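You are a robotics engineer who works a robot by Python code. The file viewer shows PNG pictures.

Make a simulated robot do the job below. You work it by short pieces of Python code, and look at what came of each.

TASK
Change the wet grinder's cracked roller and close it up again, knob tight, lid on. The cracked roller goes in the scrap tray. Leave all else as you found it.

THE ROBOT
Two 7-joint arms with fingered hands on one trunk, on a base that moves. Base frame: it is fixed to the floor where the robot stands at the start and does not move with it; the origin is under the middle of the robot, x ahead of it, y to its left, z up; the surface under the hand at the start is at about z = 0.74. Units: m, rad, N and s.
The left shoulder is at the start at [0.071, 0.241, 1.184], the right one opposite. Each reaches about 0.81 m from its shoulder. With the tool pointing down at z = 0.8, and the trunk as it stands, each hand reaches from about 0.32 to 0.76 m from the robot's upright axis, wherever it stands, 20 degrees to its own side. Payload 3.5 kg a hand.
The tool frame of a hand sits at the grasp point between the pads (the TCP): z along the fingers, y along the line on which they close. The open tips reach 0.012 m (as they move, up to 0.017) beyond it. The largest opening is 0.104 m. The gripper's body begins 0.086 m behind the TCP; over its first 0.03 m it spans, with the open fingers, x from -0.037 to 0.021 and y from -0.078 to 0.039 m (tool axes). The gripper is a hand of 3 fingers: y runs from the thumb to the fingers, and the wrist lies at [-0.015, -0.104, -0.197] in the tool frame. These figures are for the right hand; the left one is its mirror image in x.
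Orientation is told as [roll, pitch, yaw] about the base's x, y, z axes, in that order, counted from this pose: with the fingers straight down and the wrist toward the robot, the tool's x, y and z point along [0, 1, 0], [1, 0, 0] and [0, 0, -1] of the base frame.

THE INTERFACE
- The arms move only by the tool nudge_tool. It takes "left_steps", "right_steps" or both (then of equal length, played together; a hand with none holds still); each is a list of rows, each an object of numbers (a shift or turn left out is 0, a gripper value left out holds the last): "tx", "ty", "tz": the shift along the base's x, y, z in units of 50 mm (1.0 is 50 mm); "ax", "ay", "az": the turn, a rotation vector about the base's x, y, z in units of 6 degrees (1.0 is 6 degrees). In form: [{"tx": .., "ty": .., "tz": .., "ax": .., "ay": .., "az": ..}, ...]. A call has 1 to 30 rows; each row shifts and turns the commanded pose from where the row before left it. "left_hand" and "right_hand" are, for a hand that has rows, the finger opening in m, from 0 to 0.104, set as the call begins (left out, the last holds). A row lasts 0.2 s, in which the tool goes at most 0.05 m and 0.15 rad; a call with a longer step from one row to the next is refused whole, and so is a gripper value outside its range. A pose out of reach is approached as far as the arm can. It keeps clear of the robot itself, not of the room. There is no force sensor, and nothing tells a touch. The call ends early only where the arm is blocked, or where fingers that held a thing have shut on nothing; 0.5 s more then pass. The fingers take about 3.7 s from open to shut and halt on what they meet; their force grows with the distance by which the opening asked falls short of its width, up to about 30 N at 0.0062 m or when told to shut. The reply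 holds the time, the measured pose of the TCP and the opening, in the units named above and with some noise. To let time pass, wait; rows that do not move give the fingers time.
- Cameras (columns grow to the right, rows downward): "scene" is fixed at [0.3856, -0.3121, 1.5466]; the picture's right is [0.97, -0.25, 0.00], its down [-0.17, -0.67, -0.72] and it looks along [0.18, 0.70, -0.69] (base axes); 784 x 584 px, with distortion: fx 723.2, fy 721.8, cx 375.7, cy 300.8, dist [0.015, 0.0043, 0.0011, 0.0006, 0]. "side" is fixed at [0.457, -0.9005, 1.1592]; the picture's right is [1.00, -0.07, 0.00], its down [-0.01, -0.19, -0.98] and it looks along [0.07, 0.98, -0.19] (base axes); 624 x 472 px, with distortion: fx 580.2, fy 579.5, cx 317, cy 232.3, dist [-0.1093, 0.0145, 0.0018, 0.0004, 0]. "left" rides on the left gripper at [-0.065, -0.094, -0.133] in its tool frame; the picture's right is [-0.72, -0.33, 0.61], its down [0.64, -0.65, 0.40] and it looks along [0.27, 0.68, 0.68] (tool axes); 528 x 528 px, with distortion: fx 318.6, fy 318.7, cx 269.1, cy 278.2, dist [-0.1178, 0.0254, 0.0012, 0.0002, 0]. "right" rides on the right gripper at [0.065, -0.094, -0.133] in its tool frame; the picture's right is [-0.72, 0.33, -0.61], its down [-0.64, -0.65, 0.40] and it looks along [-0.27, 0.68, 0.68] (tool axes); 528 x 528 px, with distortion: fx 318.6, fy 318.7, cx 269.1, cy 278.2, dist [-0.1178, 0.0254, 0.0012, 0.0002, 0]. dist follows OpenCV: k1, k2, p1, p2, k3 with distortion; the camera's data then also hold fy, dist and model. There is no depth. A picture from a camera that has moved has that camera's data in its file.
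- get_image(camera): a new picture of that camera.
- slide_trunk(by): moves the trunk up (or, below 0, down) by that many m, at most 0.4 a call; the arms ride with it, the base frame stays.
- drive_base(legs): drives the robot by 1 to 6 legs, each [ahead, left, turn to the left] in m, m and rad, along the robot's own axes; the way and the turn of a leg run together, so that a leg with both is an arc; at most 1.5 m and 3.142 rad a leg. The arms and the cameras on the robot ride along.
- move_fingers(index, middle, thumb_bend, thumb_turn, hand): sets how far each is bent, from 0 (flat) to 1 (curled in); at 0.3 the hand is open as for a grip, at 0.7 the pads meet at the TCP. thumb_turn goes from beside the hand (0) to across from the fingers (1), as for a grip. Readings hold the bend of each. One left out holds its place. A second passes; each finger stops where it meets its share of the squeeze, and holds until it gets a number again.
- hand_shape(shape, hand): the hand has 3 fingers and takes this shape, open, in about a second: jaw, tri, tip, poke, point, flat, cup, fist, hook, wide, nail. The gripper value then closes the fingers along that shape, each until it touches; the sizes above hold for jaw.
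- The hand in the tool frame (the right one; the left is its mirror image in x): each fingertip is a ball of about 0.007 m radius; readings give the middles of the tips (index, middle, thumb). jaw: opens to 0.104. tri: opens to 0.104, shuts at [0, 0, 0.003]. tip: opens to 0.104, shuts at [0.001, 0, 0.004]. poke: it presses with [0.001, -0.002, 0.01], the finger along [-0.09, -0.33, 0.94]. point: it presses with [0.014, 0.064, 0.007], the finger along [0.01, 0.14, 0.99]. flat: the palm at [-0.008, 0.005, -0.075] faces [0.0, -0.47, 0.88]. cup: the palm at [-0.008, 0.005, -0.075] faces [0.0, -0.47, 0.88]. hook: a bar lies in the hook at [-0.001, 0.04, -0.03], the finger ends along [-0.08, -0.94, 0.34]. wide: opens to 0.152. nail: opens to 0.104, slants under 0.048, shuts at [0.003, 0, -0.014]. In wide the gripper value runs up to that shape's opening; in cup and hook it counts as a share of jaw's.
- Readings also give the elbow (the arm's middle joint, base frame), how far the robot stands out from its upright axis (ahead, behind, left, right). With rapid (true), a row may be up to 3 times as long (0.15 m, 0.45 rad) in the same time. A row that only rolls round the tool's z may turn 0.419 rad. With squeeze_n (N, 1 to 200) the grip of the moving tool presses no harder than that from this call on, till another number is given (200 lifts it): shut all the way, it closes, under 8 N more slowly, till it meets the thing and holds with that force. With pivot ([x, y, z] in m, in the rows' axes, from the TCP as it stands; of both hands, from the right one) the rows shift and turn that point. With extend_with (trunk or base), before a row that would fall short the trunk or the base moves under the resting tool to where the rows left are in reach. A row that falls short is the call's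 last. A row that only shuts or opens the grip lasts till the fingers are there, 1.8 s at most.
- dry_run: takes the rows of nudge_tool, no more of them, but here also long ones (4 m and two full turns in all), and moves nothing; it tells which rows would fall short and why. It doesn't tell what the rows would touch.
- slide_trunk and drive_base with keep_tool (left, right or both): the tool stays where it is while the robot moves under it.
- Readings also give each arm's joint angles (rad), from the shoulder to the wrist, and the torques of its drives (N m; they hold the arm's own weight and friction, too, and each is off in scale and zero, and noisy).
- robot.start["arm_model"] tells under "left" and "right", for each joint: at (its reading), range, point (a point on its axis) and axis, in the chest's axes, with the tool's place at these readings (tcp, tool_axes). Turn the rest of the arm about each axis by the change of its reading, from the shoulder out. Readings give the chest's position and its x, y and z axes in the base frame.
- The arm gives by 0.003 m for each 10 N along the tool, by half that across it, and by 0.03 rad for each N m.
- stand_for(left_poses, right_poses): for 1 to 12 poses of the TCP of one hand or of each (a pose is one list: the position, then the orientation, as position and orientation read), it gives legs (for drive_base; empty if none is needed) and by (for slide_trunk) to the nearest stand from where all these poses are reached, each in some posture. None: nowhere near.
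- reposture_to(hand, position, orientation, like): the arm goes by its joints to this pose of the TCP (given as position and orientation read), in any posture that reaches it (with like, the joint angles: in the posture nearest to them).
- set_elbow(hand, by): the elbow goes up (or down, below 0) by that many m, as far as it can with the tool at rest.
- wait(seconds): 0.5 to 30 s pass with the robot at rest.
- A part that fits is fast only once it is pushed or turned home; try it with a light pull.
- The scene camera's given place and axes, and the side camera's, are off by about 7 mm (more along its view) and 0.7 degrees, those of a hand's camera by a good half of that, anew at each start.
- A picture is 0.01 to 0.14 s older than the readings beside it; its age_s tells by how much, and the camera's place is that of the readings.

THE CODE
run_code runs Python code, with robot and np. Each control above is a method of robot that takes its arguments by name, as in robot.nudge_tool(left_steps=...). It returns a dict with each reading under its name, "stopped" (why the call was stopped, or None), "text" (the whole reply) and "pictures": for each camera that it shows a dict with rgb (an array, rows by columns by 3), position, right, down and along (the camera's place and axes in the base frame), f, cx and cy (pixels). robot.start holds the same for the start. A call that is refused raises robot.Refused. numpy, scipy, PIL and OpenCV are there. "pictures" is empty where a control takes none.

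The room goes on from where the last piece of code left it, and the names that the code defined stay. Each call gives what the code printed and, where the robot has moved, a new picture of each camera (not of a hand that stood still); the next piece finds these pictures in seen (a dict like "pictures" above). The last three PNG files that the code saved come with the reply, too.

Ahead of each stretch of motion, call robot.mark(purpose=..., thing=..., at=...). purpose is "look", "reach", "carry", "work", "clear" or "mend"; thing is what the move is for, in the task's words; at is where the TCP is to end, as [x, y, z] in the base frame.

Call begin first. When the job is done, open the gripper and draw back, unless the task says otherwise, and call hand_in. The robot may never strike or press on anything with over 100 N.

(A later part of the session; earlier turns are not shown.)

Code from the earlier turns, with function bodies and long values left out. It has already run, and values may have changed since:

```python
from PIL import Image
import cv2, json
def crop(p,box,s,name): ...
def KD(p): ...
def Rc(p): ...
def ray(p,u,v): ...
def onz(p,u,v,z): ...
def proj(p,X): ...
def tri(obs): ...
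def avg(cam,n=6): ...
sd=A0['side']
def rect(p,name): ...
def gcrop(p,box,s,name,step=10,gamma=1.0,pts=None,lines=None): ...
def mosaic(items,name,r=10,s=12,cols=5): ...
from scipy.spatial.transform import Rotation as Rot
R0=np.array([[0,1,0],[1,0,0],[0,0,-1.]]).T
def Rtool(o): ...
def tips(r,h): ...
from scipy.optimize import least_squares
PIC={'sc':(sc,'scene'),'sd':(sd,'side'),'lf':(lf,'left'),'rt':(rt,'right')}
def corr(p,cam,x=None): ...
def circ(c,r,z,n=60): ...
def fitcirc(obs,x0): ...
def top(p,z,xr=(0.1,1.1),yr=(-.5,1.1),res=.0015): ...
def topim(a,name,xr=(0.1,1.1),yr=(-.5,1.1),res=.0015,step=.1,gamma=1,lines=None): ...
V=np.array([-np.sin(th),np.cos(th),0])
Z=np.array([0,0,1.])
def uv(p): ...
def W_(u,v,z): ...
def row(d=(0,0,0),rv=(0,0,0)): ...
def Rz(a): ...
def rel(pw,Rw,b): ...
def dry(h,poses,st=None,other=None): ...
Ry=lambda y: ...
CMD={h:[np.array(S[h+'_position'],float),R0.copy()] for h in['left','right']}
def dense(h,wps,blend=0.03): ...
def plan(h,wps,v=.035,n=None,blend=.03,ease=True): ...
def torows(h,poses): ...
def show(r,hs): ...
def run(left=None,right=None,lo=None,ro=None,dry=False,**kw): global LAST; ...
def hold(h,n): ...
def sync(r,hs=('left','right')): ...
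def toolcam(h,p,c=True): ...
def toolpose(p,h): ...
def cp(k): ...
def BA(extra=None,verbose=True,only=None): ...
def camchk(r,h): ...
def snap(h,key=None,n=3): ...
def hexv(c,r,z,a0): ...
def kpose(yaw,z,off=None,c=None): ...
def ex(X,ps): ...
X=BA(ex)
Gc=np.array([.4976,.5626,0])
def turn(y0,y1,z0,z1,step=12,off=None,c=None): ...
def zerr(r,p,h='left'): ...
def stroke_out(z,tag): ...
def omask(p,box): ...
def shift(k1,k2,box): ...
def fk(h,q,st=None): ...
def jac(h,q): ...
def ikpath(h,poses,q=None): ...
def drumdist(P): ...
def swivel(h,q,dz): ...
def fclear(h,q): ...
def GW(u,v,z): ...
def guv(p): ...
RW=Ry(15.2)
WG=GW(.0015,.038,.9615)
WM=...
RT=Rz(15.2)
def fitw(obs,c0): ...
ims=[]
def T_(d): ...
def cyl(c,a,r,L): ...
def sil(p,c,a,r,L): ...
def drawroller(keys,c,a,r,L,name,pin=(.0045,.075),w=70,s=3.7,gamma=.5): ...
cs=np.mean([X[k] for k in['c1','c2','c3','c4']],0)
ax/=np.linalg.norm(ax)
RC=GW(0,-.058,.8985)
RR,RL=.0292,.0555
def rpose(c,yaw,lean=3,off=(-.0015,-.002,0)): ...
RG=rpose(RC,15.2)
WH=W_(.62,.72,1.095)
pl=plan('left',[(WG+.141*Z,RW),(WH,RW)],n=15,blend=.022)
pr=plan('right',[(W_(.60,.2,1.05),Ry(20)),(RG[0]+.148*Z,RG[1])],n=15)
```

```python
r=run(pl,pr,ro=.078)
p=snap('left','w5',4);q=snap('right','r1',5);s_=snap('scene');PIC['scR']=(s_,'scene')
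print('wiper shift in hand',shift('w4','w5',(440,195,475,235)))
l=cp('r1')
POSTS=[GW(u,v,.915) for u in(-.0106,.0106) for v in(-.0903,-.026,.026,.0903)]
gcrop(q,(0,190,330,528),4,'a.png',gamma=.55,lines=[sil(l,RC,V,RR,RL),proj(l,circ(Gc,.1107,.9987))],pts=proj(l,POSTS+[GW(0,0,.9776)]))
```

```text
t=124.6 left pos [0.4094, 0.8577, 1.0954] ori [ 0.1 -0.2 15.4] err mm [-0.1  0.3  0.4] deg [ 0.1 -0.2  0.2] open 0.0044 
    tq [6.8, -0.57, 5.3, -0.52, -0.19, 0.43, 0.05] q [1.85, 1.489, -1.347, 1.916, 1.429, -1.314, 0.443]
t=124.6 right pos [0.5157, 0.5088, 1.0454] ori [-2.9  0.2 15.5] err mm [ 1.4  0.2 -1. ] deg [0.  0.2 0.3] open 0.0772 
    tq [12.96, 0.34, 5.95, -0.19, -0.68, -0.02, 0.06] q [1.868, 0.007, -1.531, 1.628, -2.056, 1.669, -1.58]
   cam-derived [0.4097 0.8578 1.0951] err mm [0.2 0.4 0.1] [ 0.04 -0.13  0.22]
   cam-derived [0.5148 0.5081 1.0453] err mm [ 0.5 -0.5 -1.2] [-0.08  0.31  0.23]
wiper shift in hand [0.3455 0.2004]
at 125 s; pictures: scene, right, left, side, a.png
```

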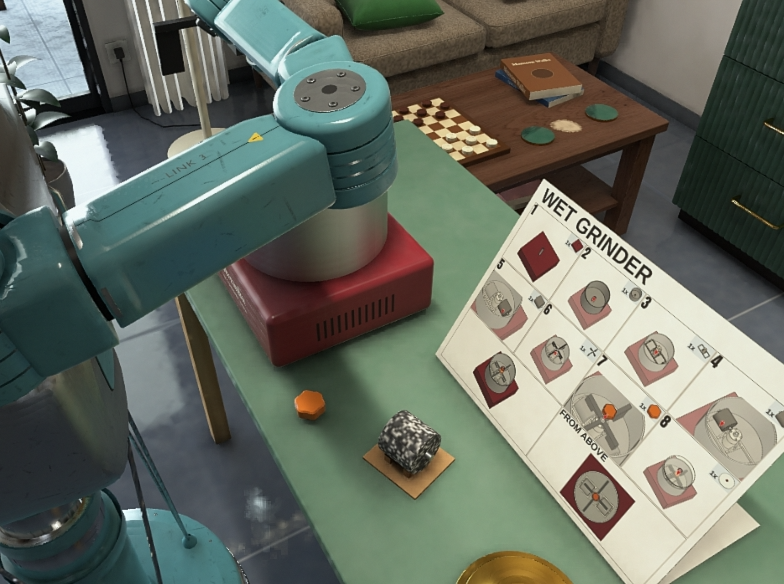

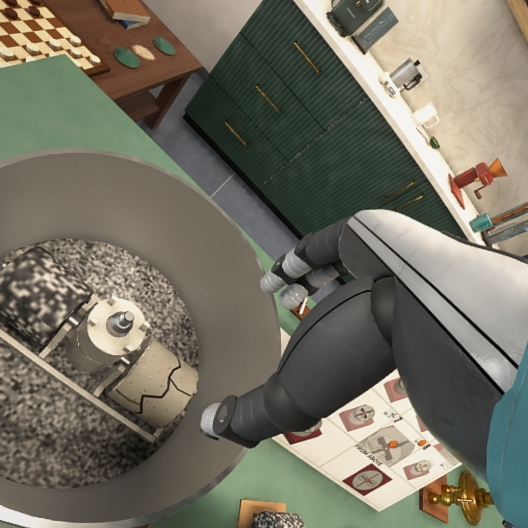

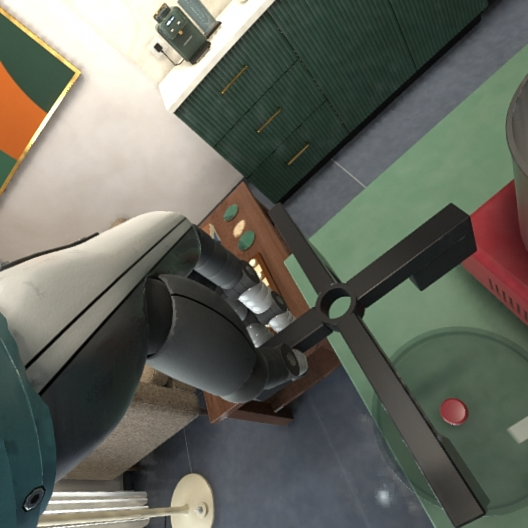

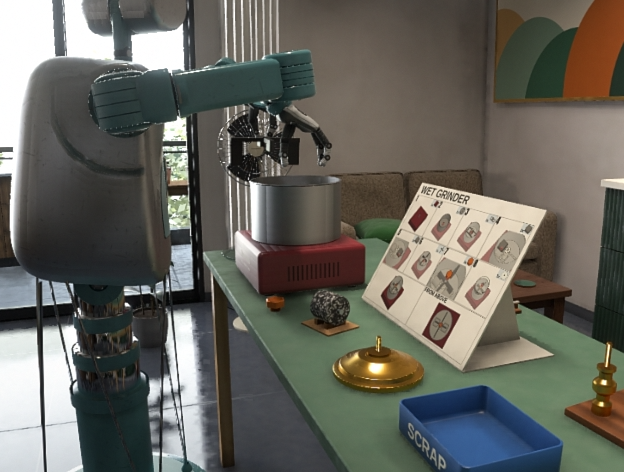

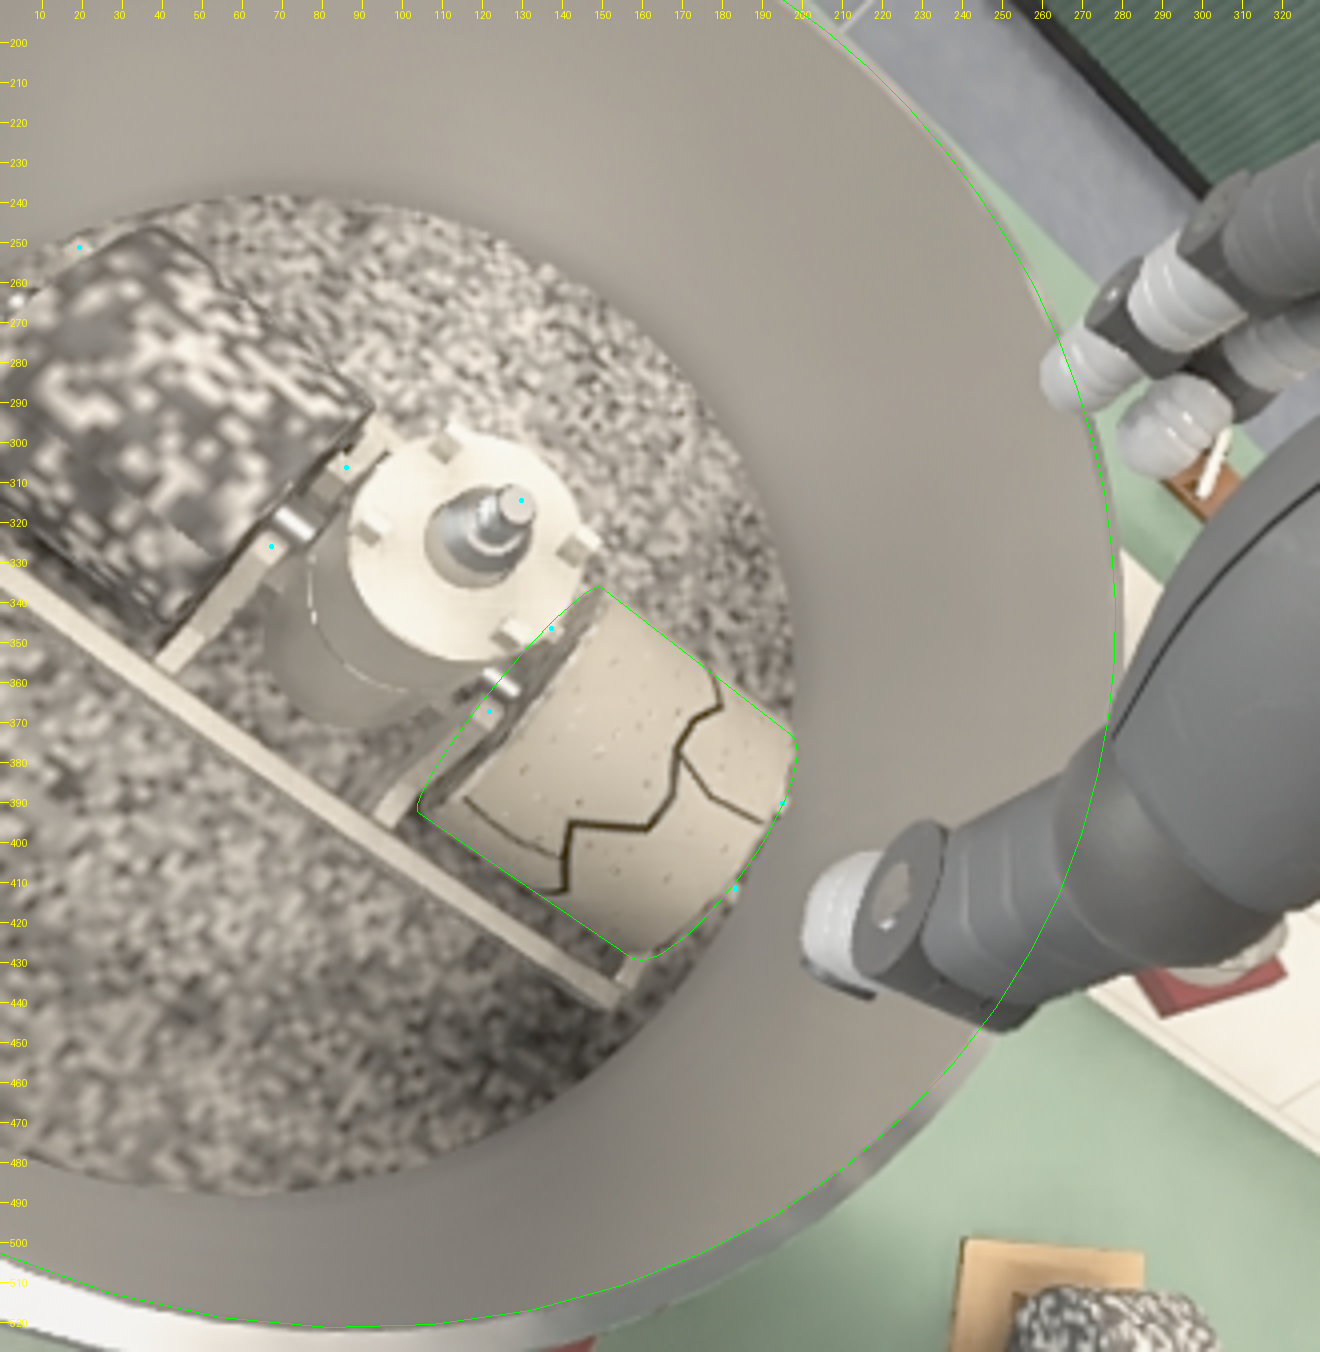

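```python
CMD['right'][0]=CMD['right'][0]+np.array([.0007,-.0004,-.001])
CMD['right'][1]=Rot.from_rotvec(np.radians([0,.15,.15])).as_matrix()@CMD['right'][1]
robot.mark(purpose='reach',thing='cracked roller',at=RG[0].tolist())
r=run(right=plan('right',[RG],n=8));print(guv(r['right_elbow']),r['right_fingertips'])
q=snap('right','r2',5);l=cp('r2');d_=snap('side')
gcrop(q,(60,170,390,480),3.5,'a.png',gamma=.55,lines=[sil(l,RC,V,RR,RL)],pts=proj(l,POSTS+[GW(0,0,.9776)]))
gcrop(d_,(220,110,360,210),6,'b.png',gamma=.7)
```

```text
t=126.7 right pos [0.5141, 0.5094, 0.8987] ori [-3.1 -0.2 15.1] err mm [-0.2  0.8  0.3] deg [-0.  -0.2 -0.1] open 0.0772 
    tq [13.01, -1.26, 5.48, 0.25, -0.67, 0.04, -0.03] q [1.627, -0.019, -1.763, 1.602, -2.309, 1.511, -1.435]
[-0.1098 -0.3348  1.1516] [[0.0059, 0.0458, 0.004], [-0.011, 0.0461, 0.0035], [0.0, -0.0469, 0.0028]]
   cam-derived [0.5141 0.508  0.8983] err mm [-0.2 -0.6 -0.2] [-0.27 -0.13 -0.27]
at 127 s; pictures: scene, right, side, a.png, b.png
```

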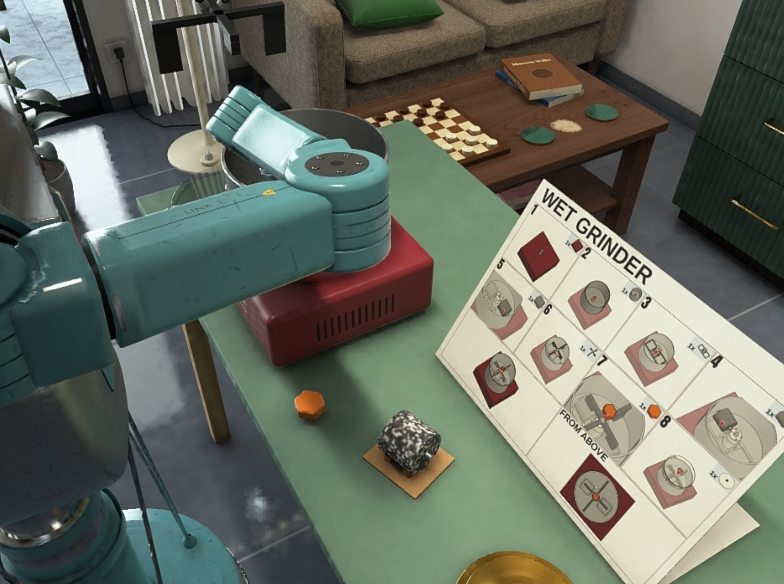

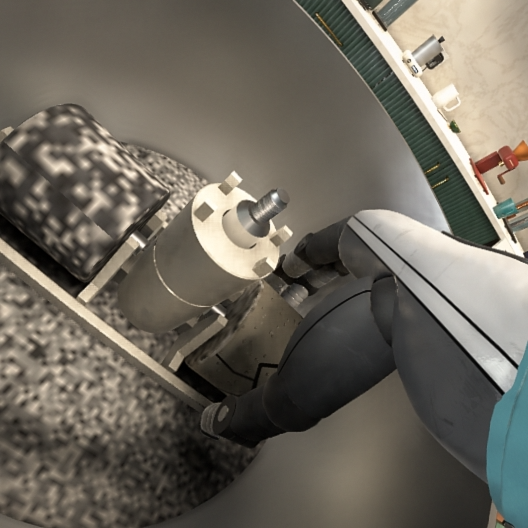

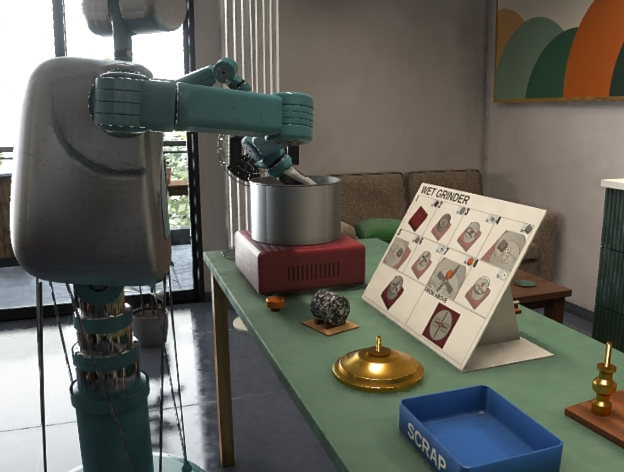

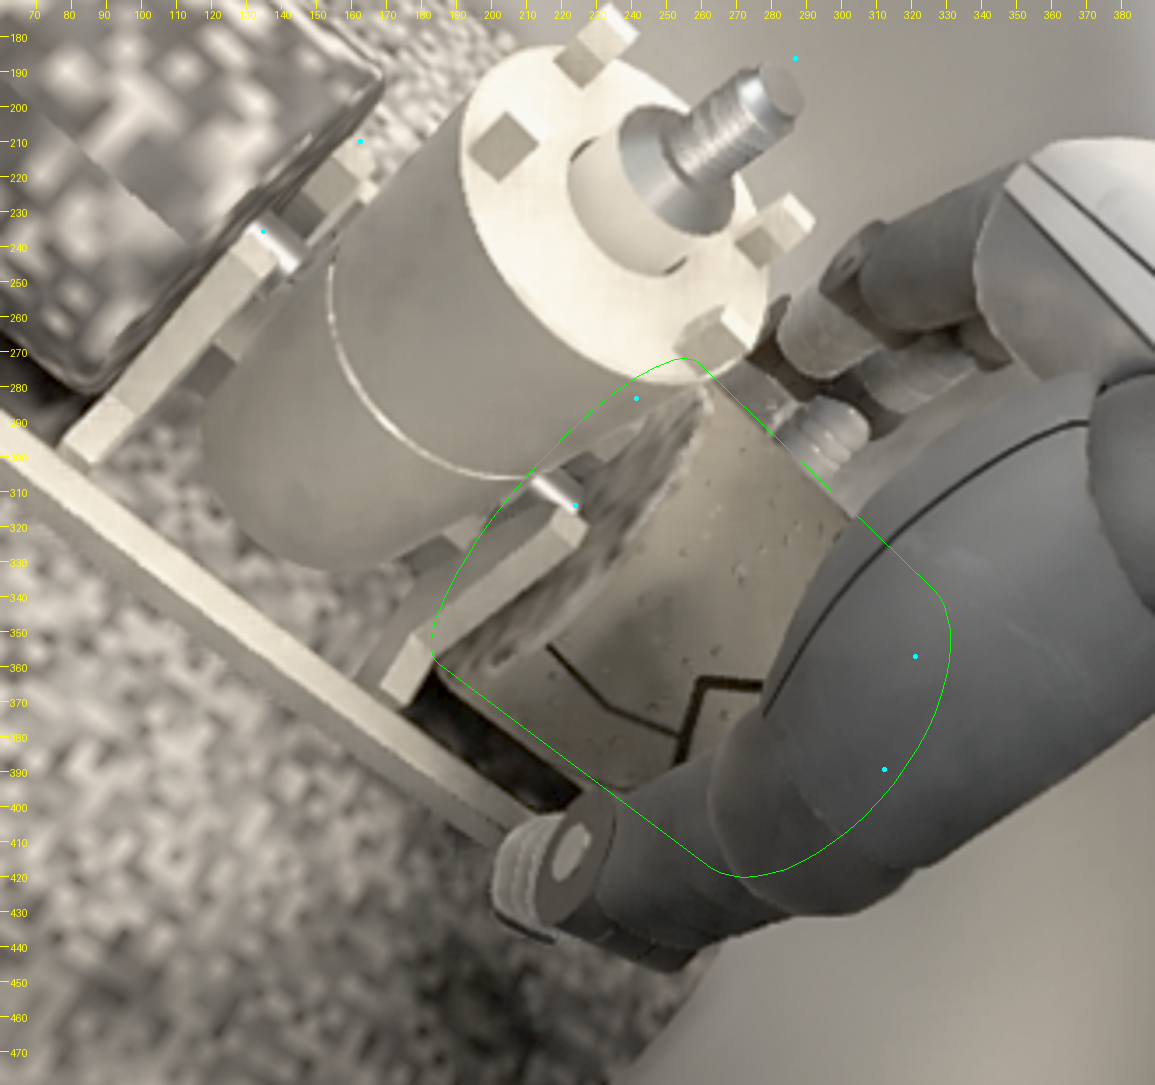

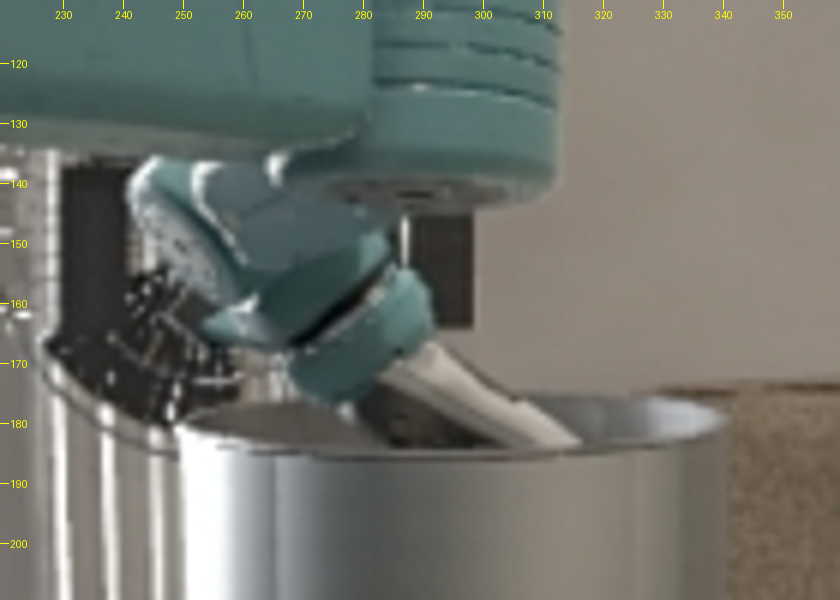

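```python
r=run(right=hold('right',1),ro=0.0,squeeze_n=200);print(r['right_fingertips'])
q=snap('right','r3',5)
TRAY=W_(.60,-.44,.776)
robot.mark(purpose='carry',thing='cracked roller',at=TRAY.tolist())
if not r['stopped'] and r['right_opening']>.04:
    r=run(right=[(RG[0]+z*Z,RG[1]) for z in(.003,.009,.018,.028,.036)]);print(r['right_fingertips'])
    q=snap('right','r4',5)
ims=[]
for k in['r3','r4']:
    gcrop(PIC[k][0],(140,230,340,450),3.8,'/tmp/t.bmp',gamma=.5);ims.append(np.array(Image.open('/tmp/t.bmp')))
Image.fromarray(np.hstack(ims)).save('a.png')
gcrop(PIC['lf11'][0],(300,0,440,130),7,'b.png');gcrop(sd,(385,370,580,472),6,'c.png')
```

```text
t=128.6 right pos [0.5154, 0.5095, 0.8993] ori [-3.1 -0.2 15.1] err mm [1.1 0.9 0.9] deg [-0.  -0.2 -0.1] open 0.0481 
    tq [14.49, -1.3, 6.51, 0.48, -0.74, 0.16, 0.05] q [1.627, -0.019, -1.763, 1.602, -2.311, 1.51, -1.435]
[[0.0055, 0.0309, 0.0041], [-0.0107, 0.0313, 0.0034], [-0.0007, -0.0364, 0.003]]
   cam-derived [0.5144 0.5076 0.8978] err mm [ 0.1 -1.  -0.7] [-0.31 -0.12 -0.29]
t=130.0 right pos [0.5139, 0.5093, 0.9345] ori [-3.1 -0.2 15.1] err mm [-0.4  0.7  0.1] deg [-0.  -0.2 -0.1] open 0.0464 
    tq [16.04, -0.35, 7.6, 0.43, -0.89, 0.22, 0.0] q [1.689, -0.009, -1.709, 1.634, -2.246, 1.555, -1.457]
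[[0.0073, 0.0326, 0.0031], [-0.0102, 0.0326, 0.0033], [-0.0007, -0.0364, 0.003]]
   cam-derived [0.5125 0.5087 0.9346] err mm [-1.9  0.1  0.2] [-0.25 -0.11 -0.27]
at 130 s; pictures: scene, right, side, a.png, b.png, c.png
```

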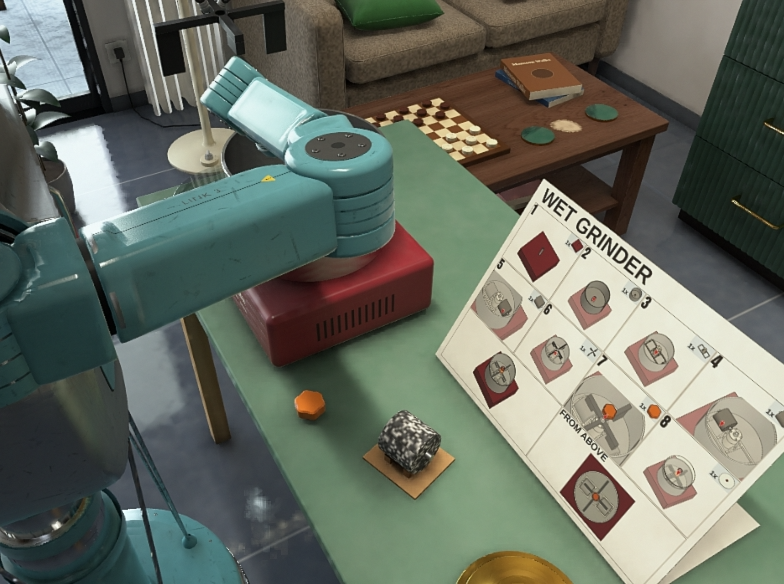

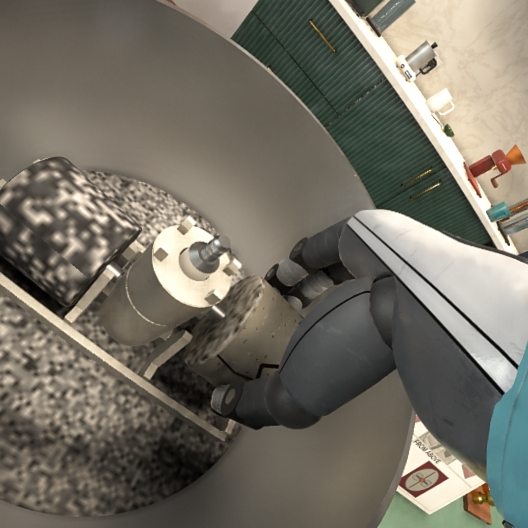

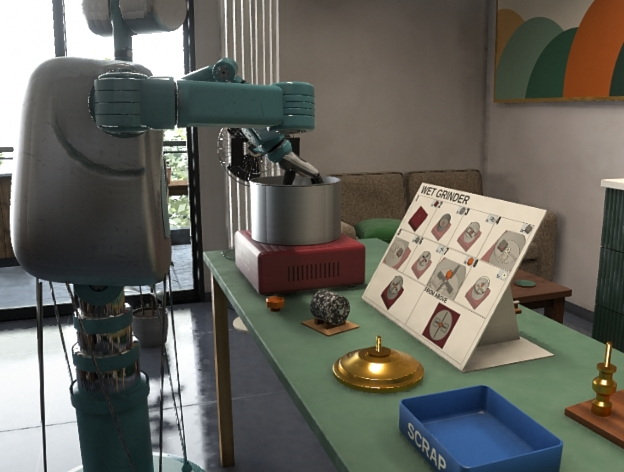

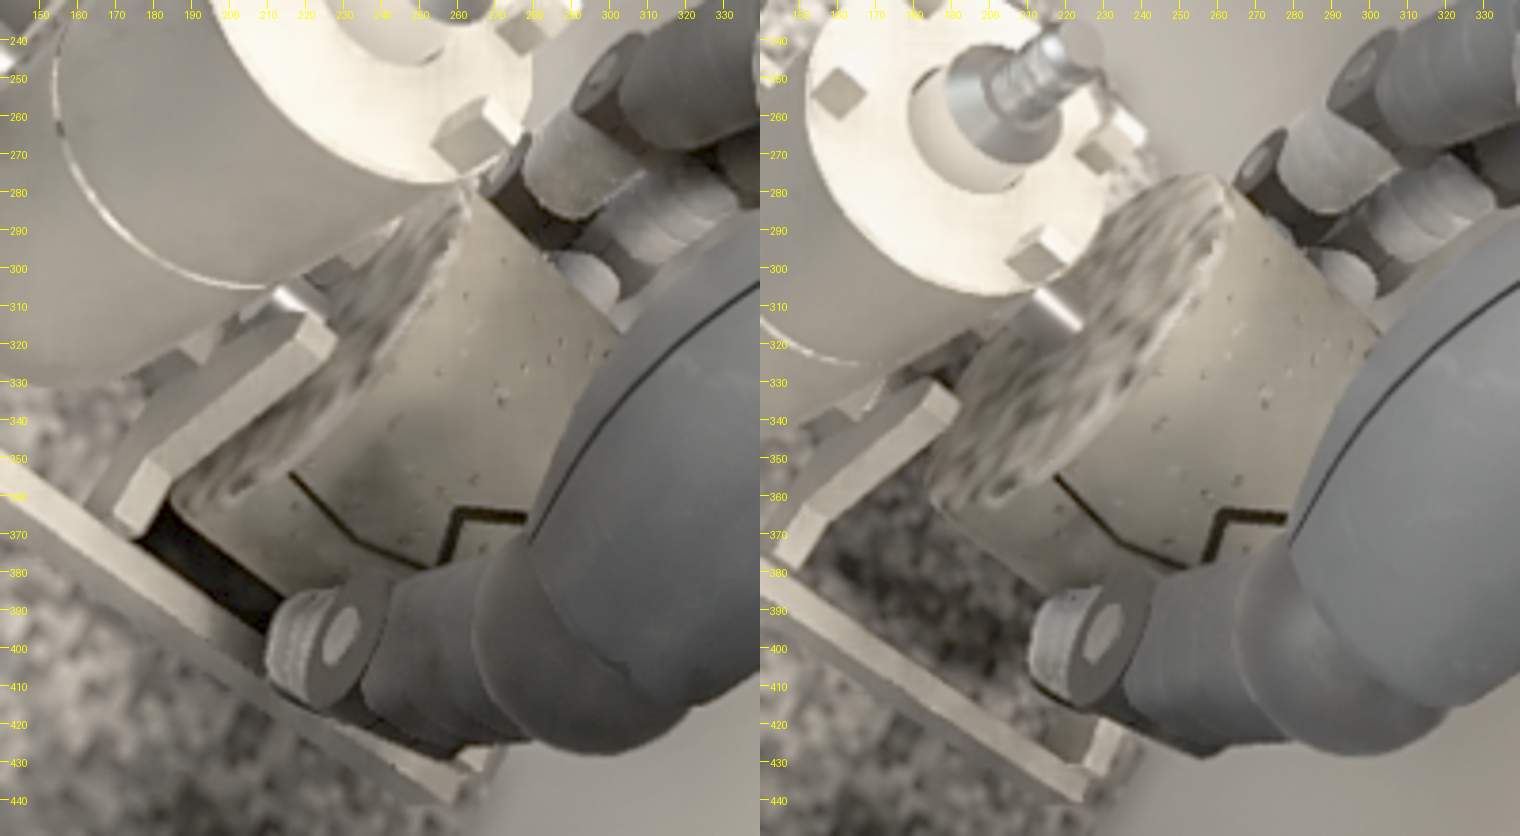

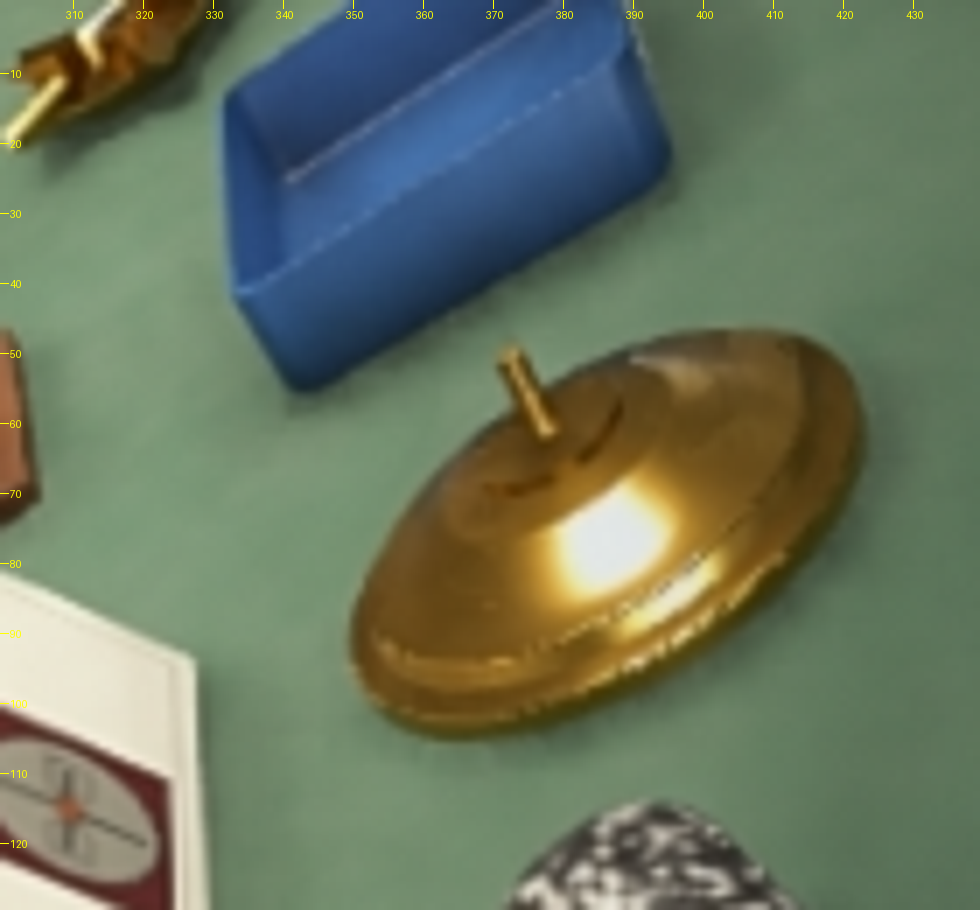

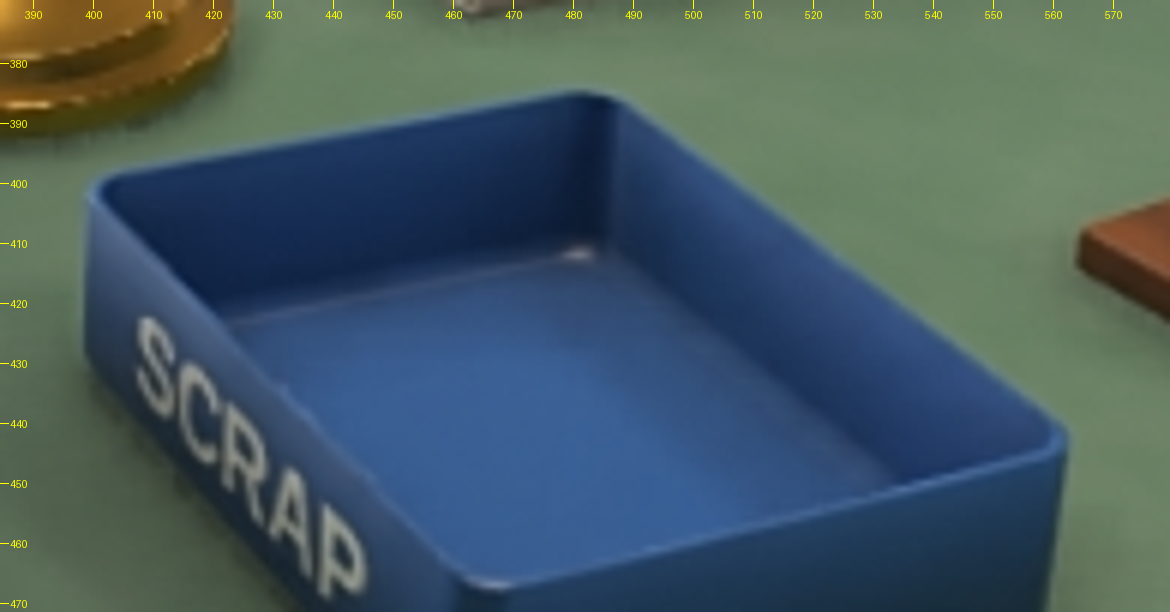

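```python
csd=cp('sd')
b_=onz(csd,398,429,.741);print(uv(b_),proj(csd,[b_+z*Z for z in(.04,.042,.045)]))
TC=[onz(csd,u,v,.7835) for u,v in[(397,399.5),(485,383.5),(565,443),(464,469)]];print([uv(t) for t in TC],uv(np.mean(TC,0)))
print(uv(tri([(csd,483,385),(cp('lf11'),333.5,41.5)])[0]),tri([(csd,483,385),(cp('lf11'),333.5,41.5)]))
for n,o in dict(brass=[(csd,378.5,337),(cp('lf11'),372.5,49)],lamp=[(csd,610,343),(cp('rt2'),432,441)]).items(): t=tri(o);print(n,uv(t[0]),t)
def tpose(c,yaw,pitch,lean=3,off=(-.0015,-.002,0)):
    R=Rz(yaw)@Rot.from_euler('y',pitch,degrees=True).as_matrix()@Rot.from_euler('x',-lean,degrees=True).as_matrix()@R0
    return (c-R@np.array(off),R)
for yaw,pitch in[(-35,0),(-45,0),(-55,0),(-45,-12),(-55,-12)]:
    TG=tpose(W_(.598,-.435,.774),yaw,pitch)
    ps=plan('right',[(RG[0]+.165*Z,RG[1]),(W_(.61,.19,1.06),tpose(Z,8,0)[1]),(TG[0]+.10*Z,TG[1]),TG],v=.045,blend=.03)
    print(yaw,pitch);run(right=ps,dry=True)
```

```text
[ 0.536  -0.3546] [[398.8855 402.4024]
 [398.9294 401.0517]
 [398.9952 399.0219]]
[array([ 0.5351, -0.3506]), array([ 0.6736, -0.3532]), array([ 0.6704, -0.5205]), array([ 0.5316, -0.5197])] [ 0.6027 -0.436 ]
[ 0.6684 -0.3568] (array([ 0.7385, -0.1691,  0.7844]), [0.0008, 0.0008])
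brass [ 0.5844 -0.1846] (array([ 0.6123, -0.0249,  0.8042]), [0.0001, 0.0001])
lamp [ 0.8094 -0.44  ] (array([ 0.8964, -0.2124,  0.8544]), [0.0032, 0.0032])
-35 0
26 rows: ['every row is in reach']
-45 0
26 rows: ['every row is in reach']
-55 0
26 rows: ['every row is in reach']
-45 -12
26 rows: ['every row is in reach']
-55 -12
26 rows: ['every row is in reach']
at 130 s; pictures: scene, side
```

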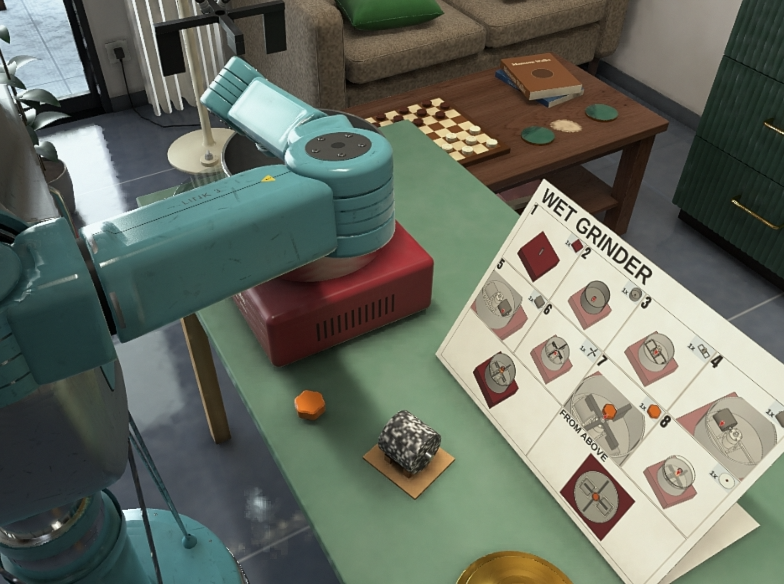

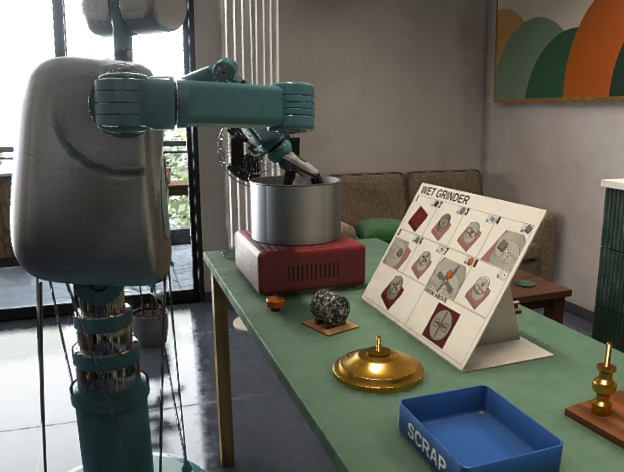

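```python
print([(z,uv(onz(csd,481,411.5,z))) for z in(.742,.744,.746)])
TG=tpose(W_(.602,-.434,.7735),-50,0)
sv=CMD['right']
ps=plan('right',[(RG[0]+.165*Z,RG[1]),(W_(.61,.19,1.06),tpose(Z,8,0)[1]),(TG[0]+.10*Z,TG[1]),(TG[0]+.009*Z,TG[1])],v=.043,blend=.035)+[(TG[0]+.003*Z,TG[1]),TG]
print(np.array([guv(q[0]) for q in ps[:9]]))
r=run(right=ps);print(r['right_fingertips'],r['chest position']);show(r,['left'])
q=snap('right','r5',3);d_=snap('side')
gcrop(d_,(385,300,580,472),5,'c.png')
crop(np.hstack([PIC[k][0]['rgb'][240:440,150:350] for k in['r4','r5']]),(0,0,400,200),3.5,'b.png')
```

```text
[(0.742, array([ 0.6679, -0.3564])), (0.744, array([ 0.6657, -0.3594])), (0.746, array([ 0.6634, -0.3624]))]
[[ 0.002  -0.0565  0.9489]
 [ 0.002  -0.0565  0.9779]
 [ 0.002  -0.0565  1.0193]
 [ 0.0011 -0.0639  1.0531]
 [-0.0026 -0.095   1.0626]
 [-0.0074 -0.1361  1.0618]
 [-0.0123 -0.1772  1.0609]
 [-0.0165 -0.2181  1.0583]
 [-0.018  -0.2582  1.0493]]
t=136.2 right pos [0.6974, -0.262, 0.7748] ori [ -3.3  -0.3 -50. ] err mm [ 0.2 -0.5  1.4] deg [-0.4  0.  -0. ] open 0.0462 
    tq [10.77, 4.82, 4.23, -2.53, -0.45, -0.19, 0.02] q [1.293, 1.141, -1.829, 0.799, -1.995, 0.658, -1.899]
[[0.0073, 0.0326, 0.0031], [-0.0102, 0.0326, 0.0033], [0.0008, -0.0364, 0.003]] [0.1149, 0.3257, 1.1863]
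t=136.2 left pos [0.4113, 0.8581, 1.0945] ori [ 0.1 -0.2 15.4] err mm [ 1.8  0.7 -0.5] deg [ 0.1 -0.2  0.2] open 0.0039 
    tq [7.0, -0.09, 5.64, -0.44, -0.11, 0.38, 0.12] q [1.85, 1.489, -1.349, 1.916, 1.428, -1.314, 0.443]
   cam-derived [ 0.6974 -0.2617  0.7752] err mm [ 0.2 -0.1  1.8] [-0.29  0.12 -0.05]
at 136 s; pictures: scene, right, side, c.png, b.png
```

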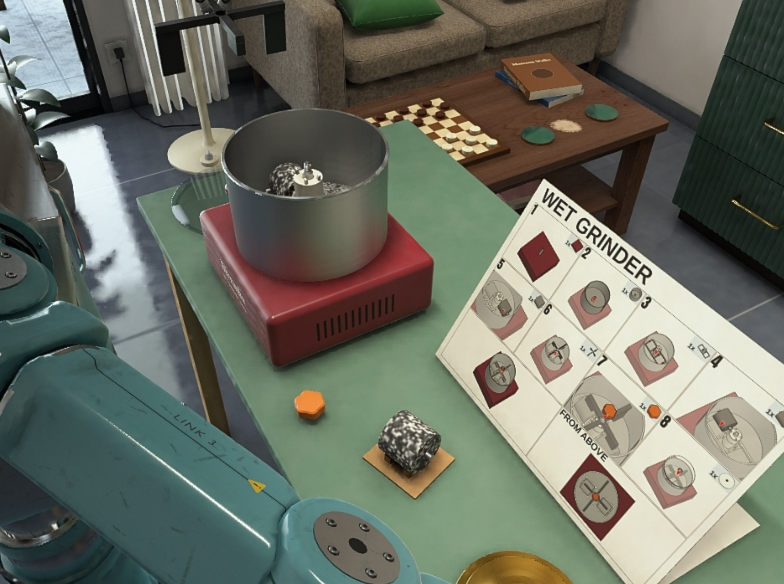

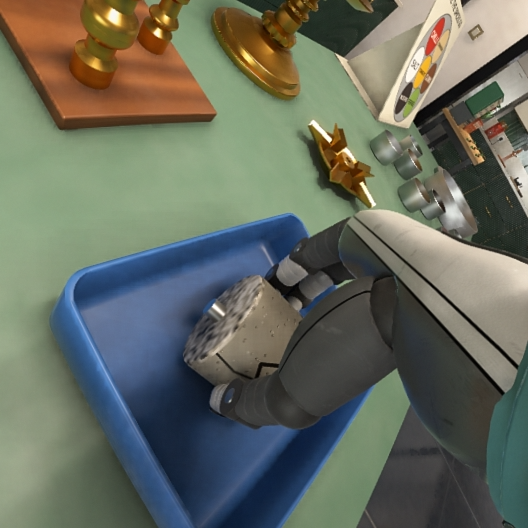

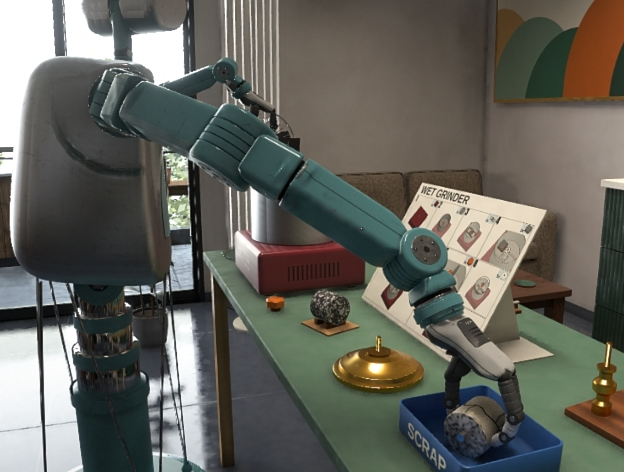

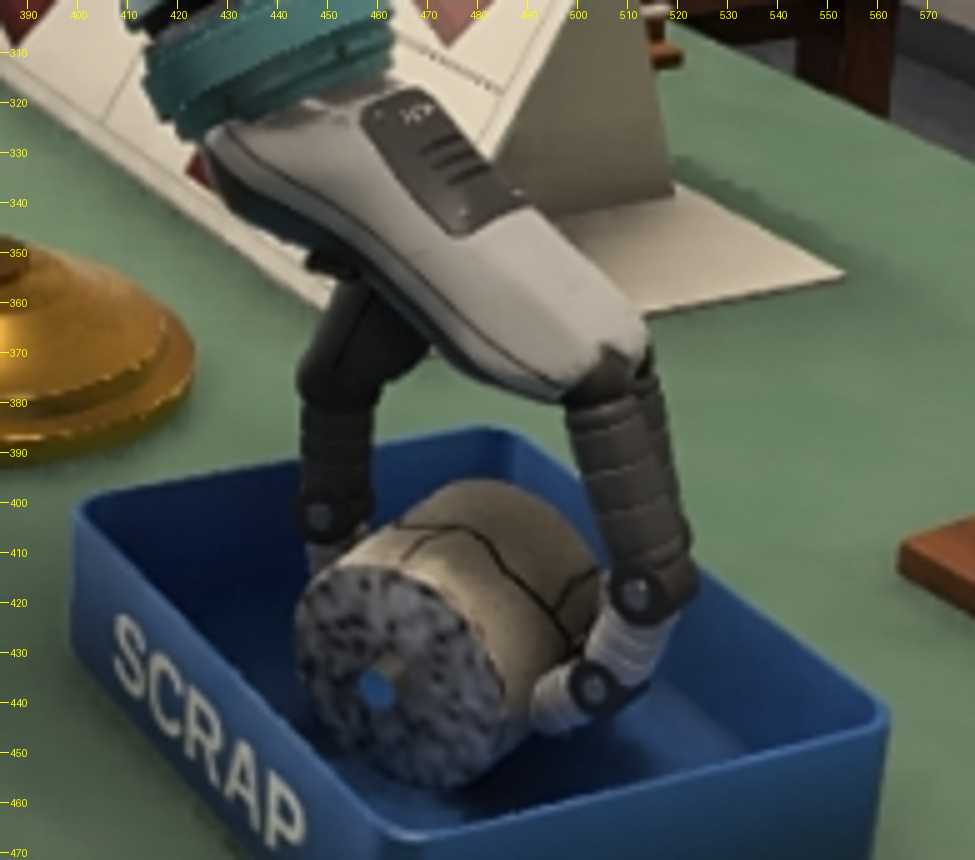

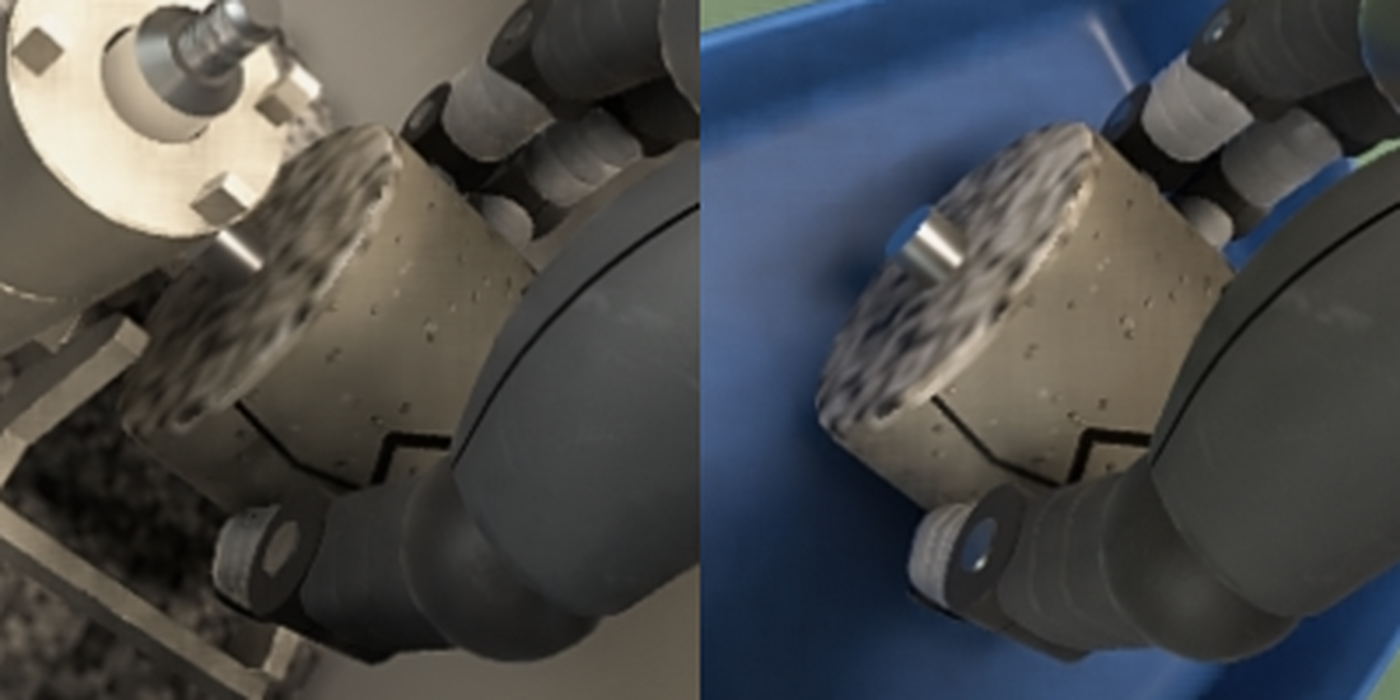

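```python
robot.mark(purpose='clear',thing='cracked roller',at=TG[0].tolist())
r=run(right=hold('right',1),ro=.075)
q=snap('right','r6',2)
SC=np.array([.5530,.2049,.7778]);SG=rpose(SC,33.15)
robot.mark(purpose='reach',thing='new roller',at=SG[0].tolist())
ps=plan('right',[(TG[0]+.10*Z,TG[1]),(SG[0]+.115*Z,SG[1]),(SG[0]+.055*Z,SG[1])],v=.043,blend=.05)
print(np.array([[*uv(q[0]),q[0][2]] for q in ps]))
run(right=ps+[SG],dry=True)
r=run(right=ps)
q=snap('right','r7',5);l=cp('r7')
gcrop(q,(100,230,340,470),4.5,'a.png',gamma=.7,lines=[sil(l,SC,ax,RR,RL)]+[proj(l,c) for c in cyl(SC,ax,.0045,.070)])
```

```text
t=137.4 right pos [0.6969, -0.2619, 0.7744] ori [ -3.4  -0.3 -50. ] err mm [-0.3 -0.4  1. ] deg [-0.5  0.1 -0. ] open 0.0772 
    tq [9.73, 5.0, 3.54, -1.68, -0.28, -0.1, 0.05] q [1.292, 1.14, -1.829, 0.798, -1.995, 0.658, -1.899]
   cam-derived [ 0.6963 -0.2612  0.7736] err mm [-0.9  0.4  0.2] [-0.35  0.06 -0.08]
[[ 0.6042 -0.4352  0.7876]
 [ 0.6042 -0.4352  0.8159]
 [ 0.604  -0.4298  0.8511]
 [ 0.6034 -0.4084  0.8709]
 [ 0.6022 -0.3716  0.8759]
 [ 0.6009 -0.3313  0.8775]
 [ 0.5997 -0.2909  0.8791]
 [ 0.5984 -0.2505  0.8807]
 [ 0.5971 -0.2102  0.8823]
 [ 0.5959 -0.1698  0.8839]
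 [ 0.5946 -0.1295  0.8855]
 [ 0.5933 -0.0891  0.8871]
 [ 0.5921 -0.0487  0.8886]
 [ 0.5908 -0.0084  0.8902]
 [ 0.5895  0.0315  0.8914]
 [ 0.5889  0.0535  0.8738]
 [ 0.5888  0.0548  0.8469]
 [ 0.5888  0.0548  0.8327]]
19 rows: ['every row is in reach']
t=141.6 right pos [0.5544, 0.2078, 0.8354] ori [-3.1 -0.3 33.2] err mm [0.5 0.6 2.7] deg [ 0.1 -0.3  0. ] open 0.077 
    tq [9.18, 1.27, 5.44, 2.34, -0.45, -0.17, 0.06] q [1.452, 1.105, -1.852, 2.204, -2.649, 0.934, -1.965]
   cam-derived [0.5516 0.2072 0.8348] err mm [-2.3 -0.1  2.1] [ 0.06 -0.41 -0.14]
at 142 s; pictures: scene, right, side, a.png
```

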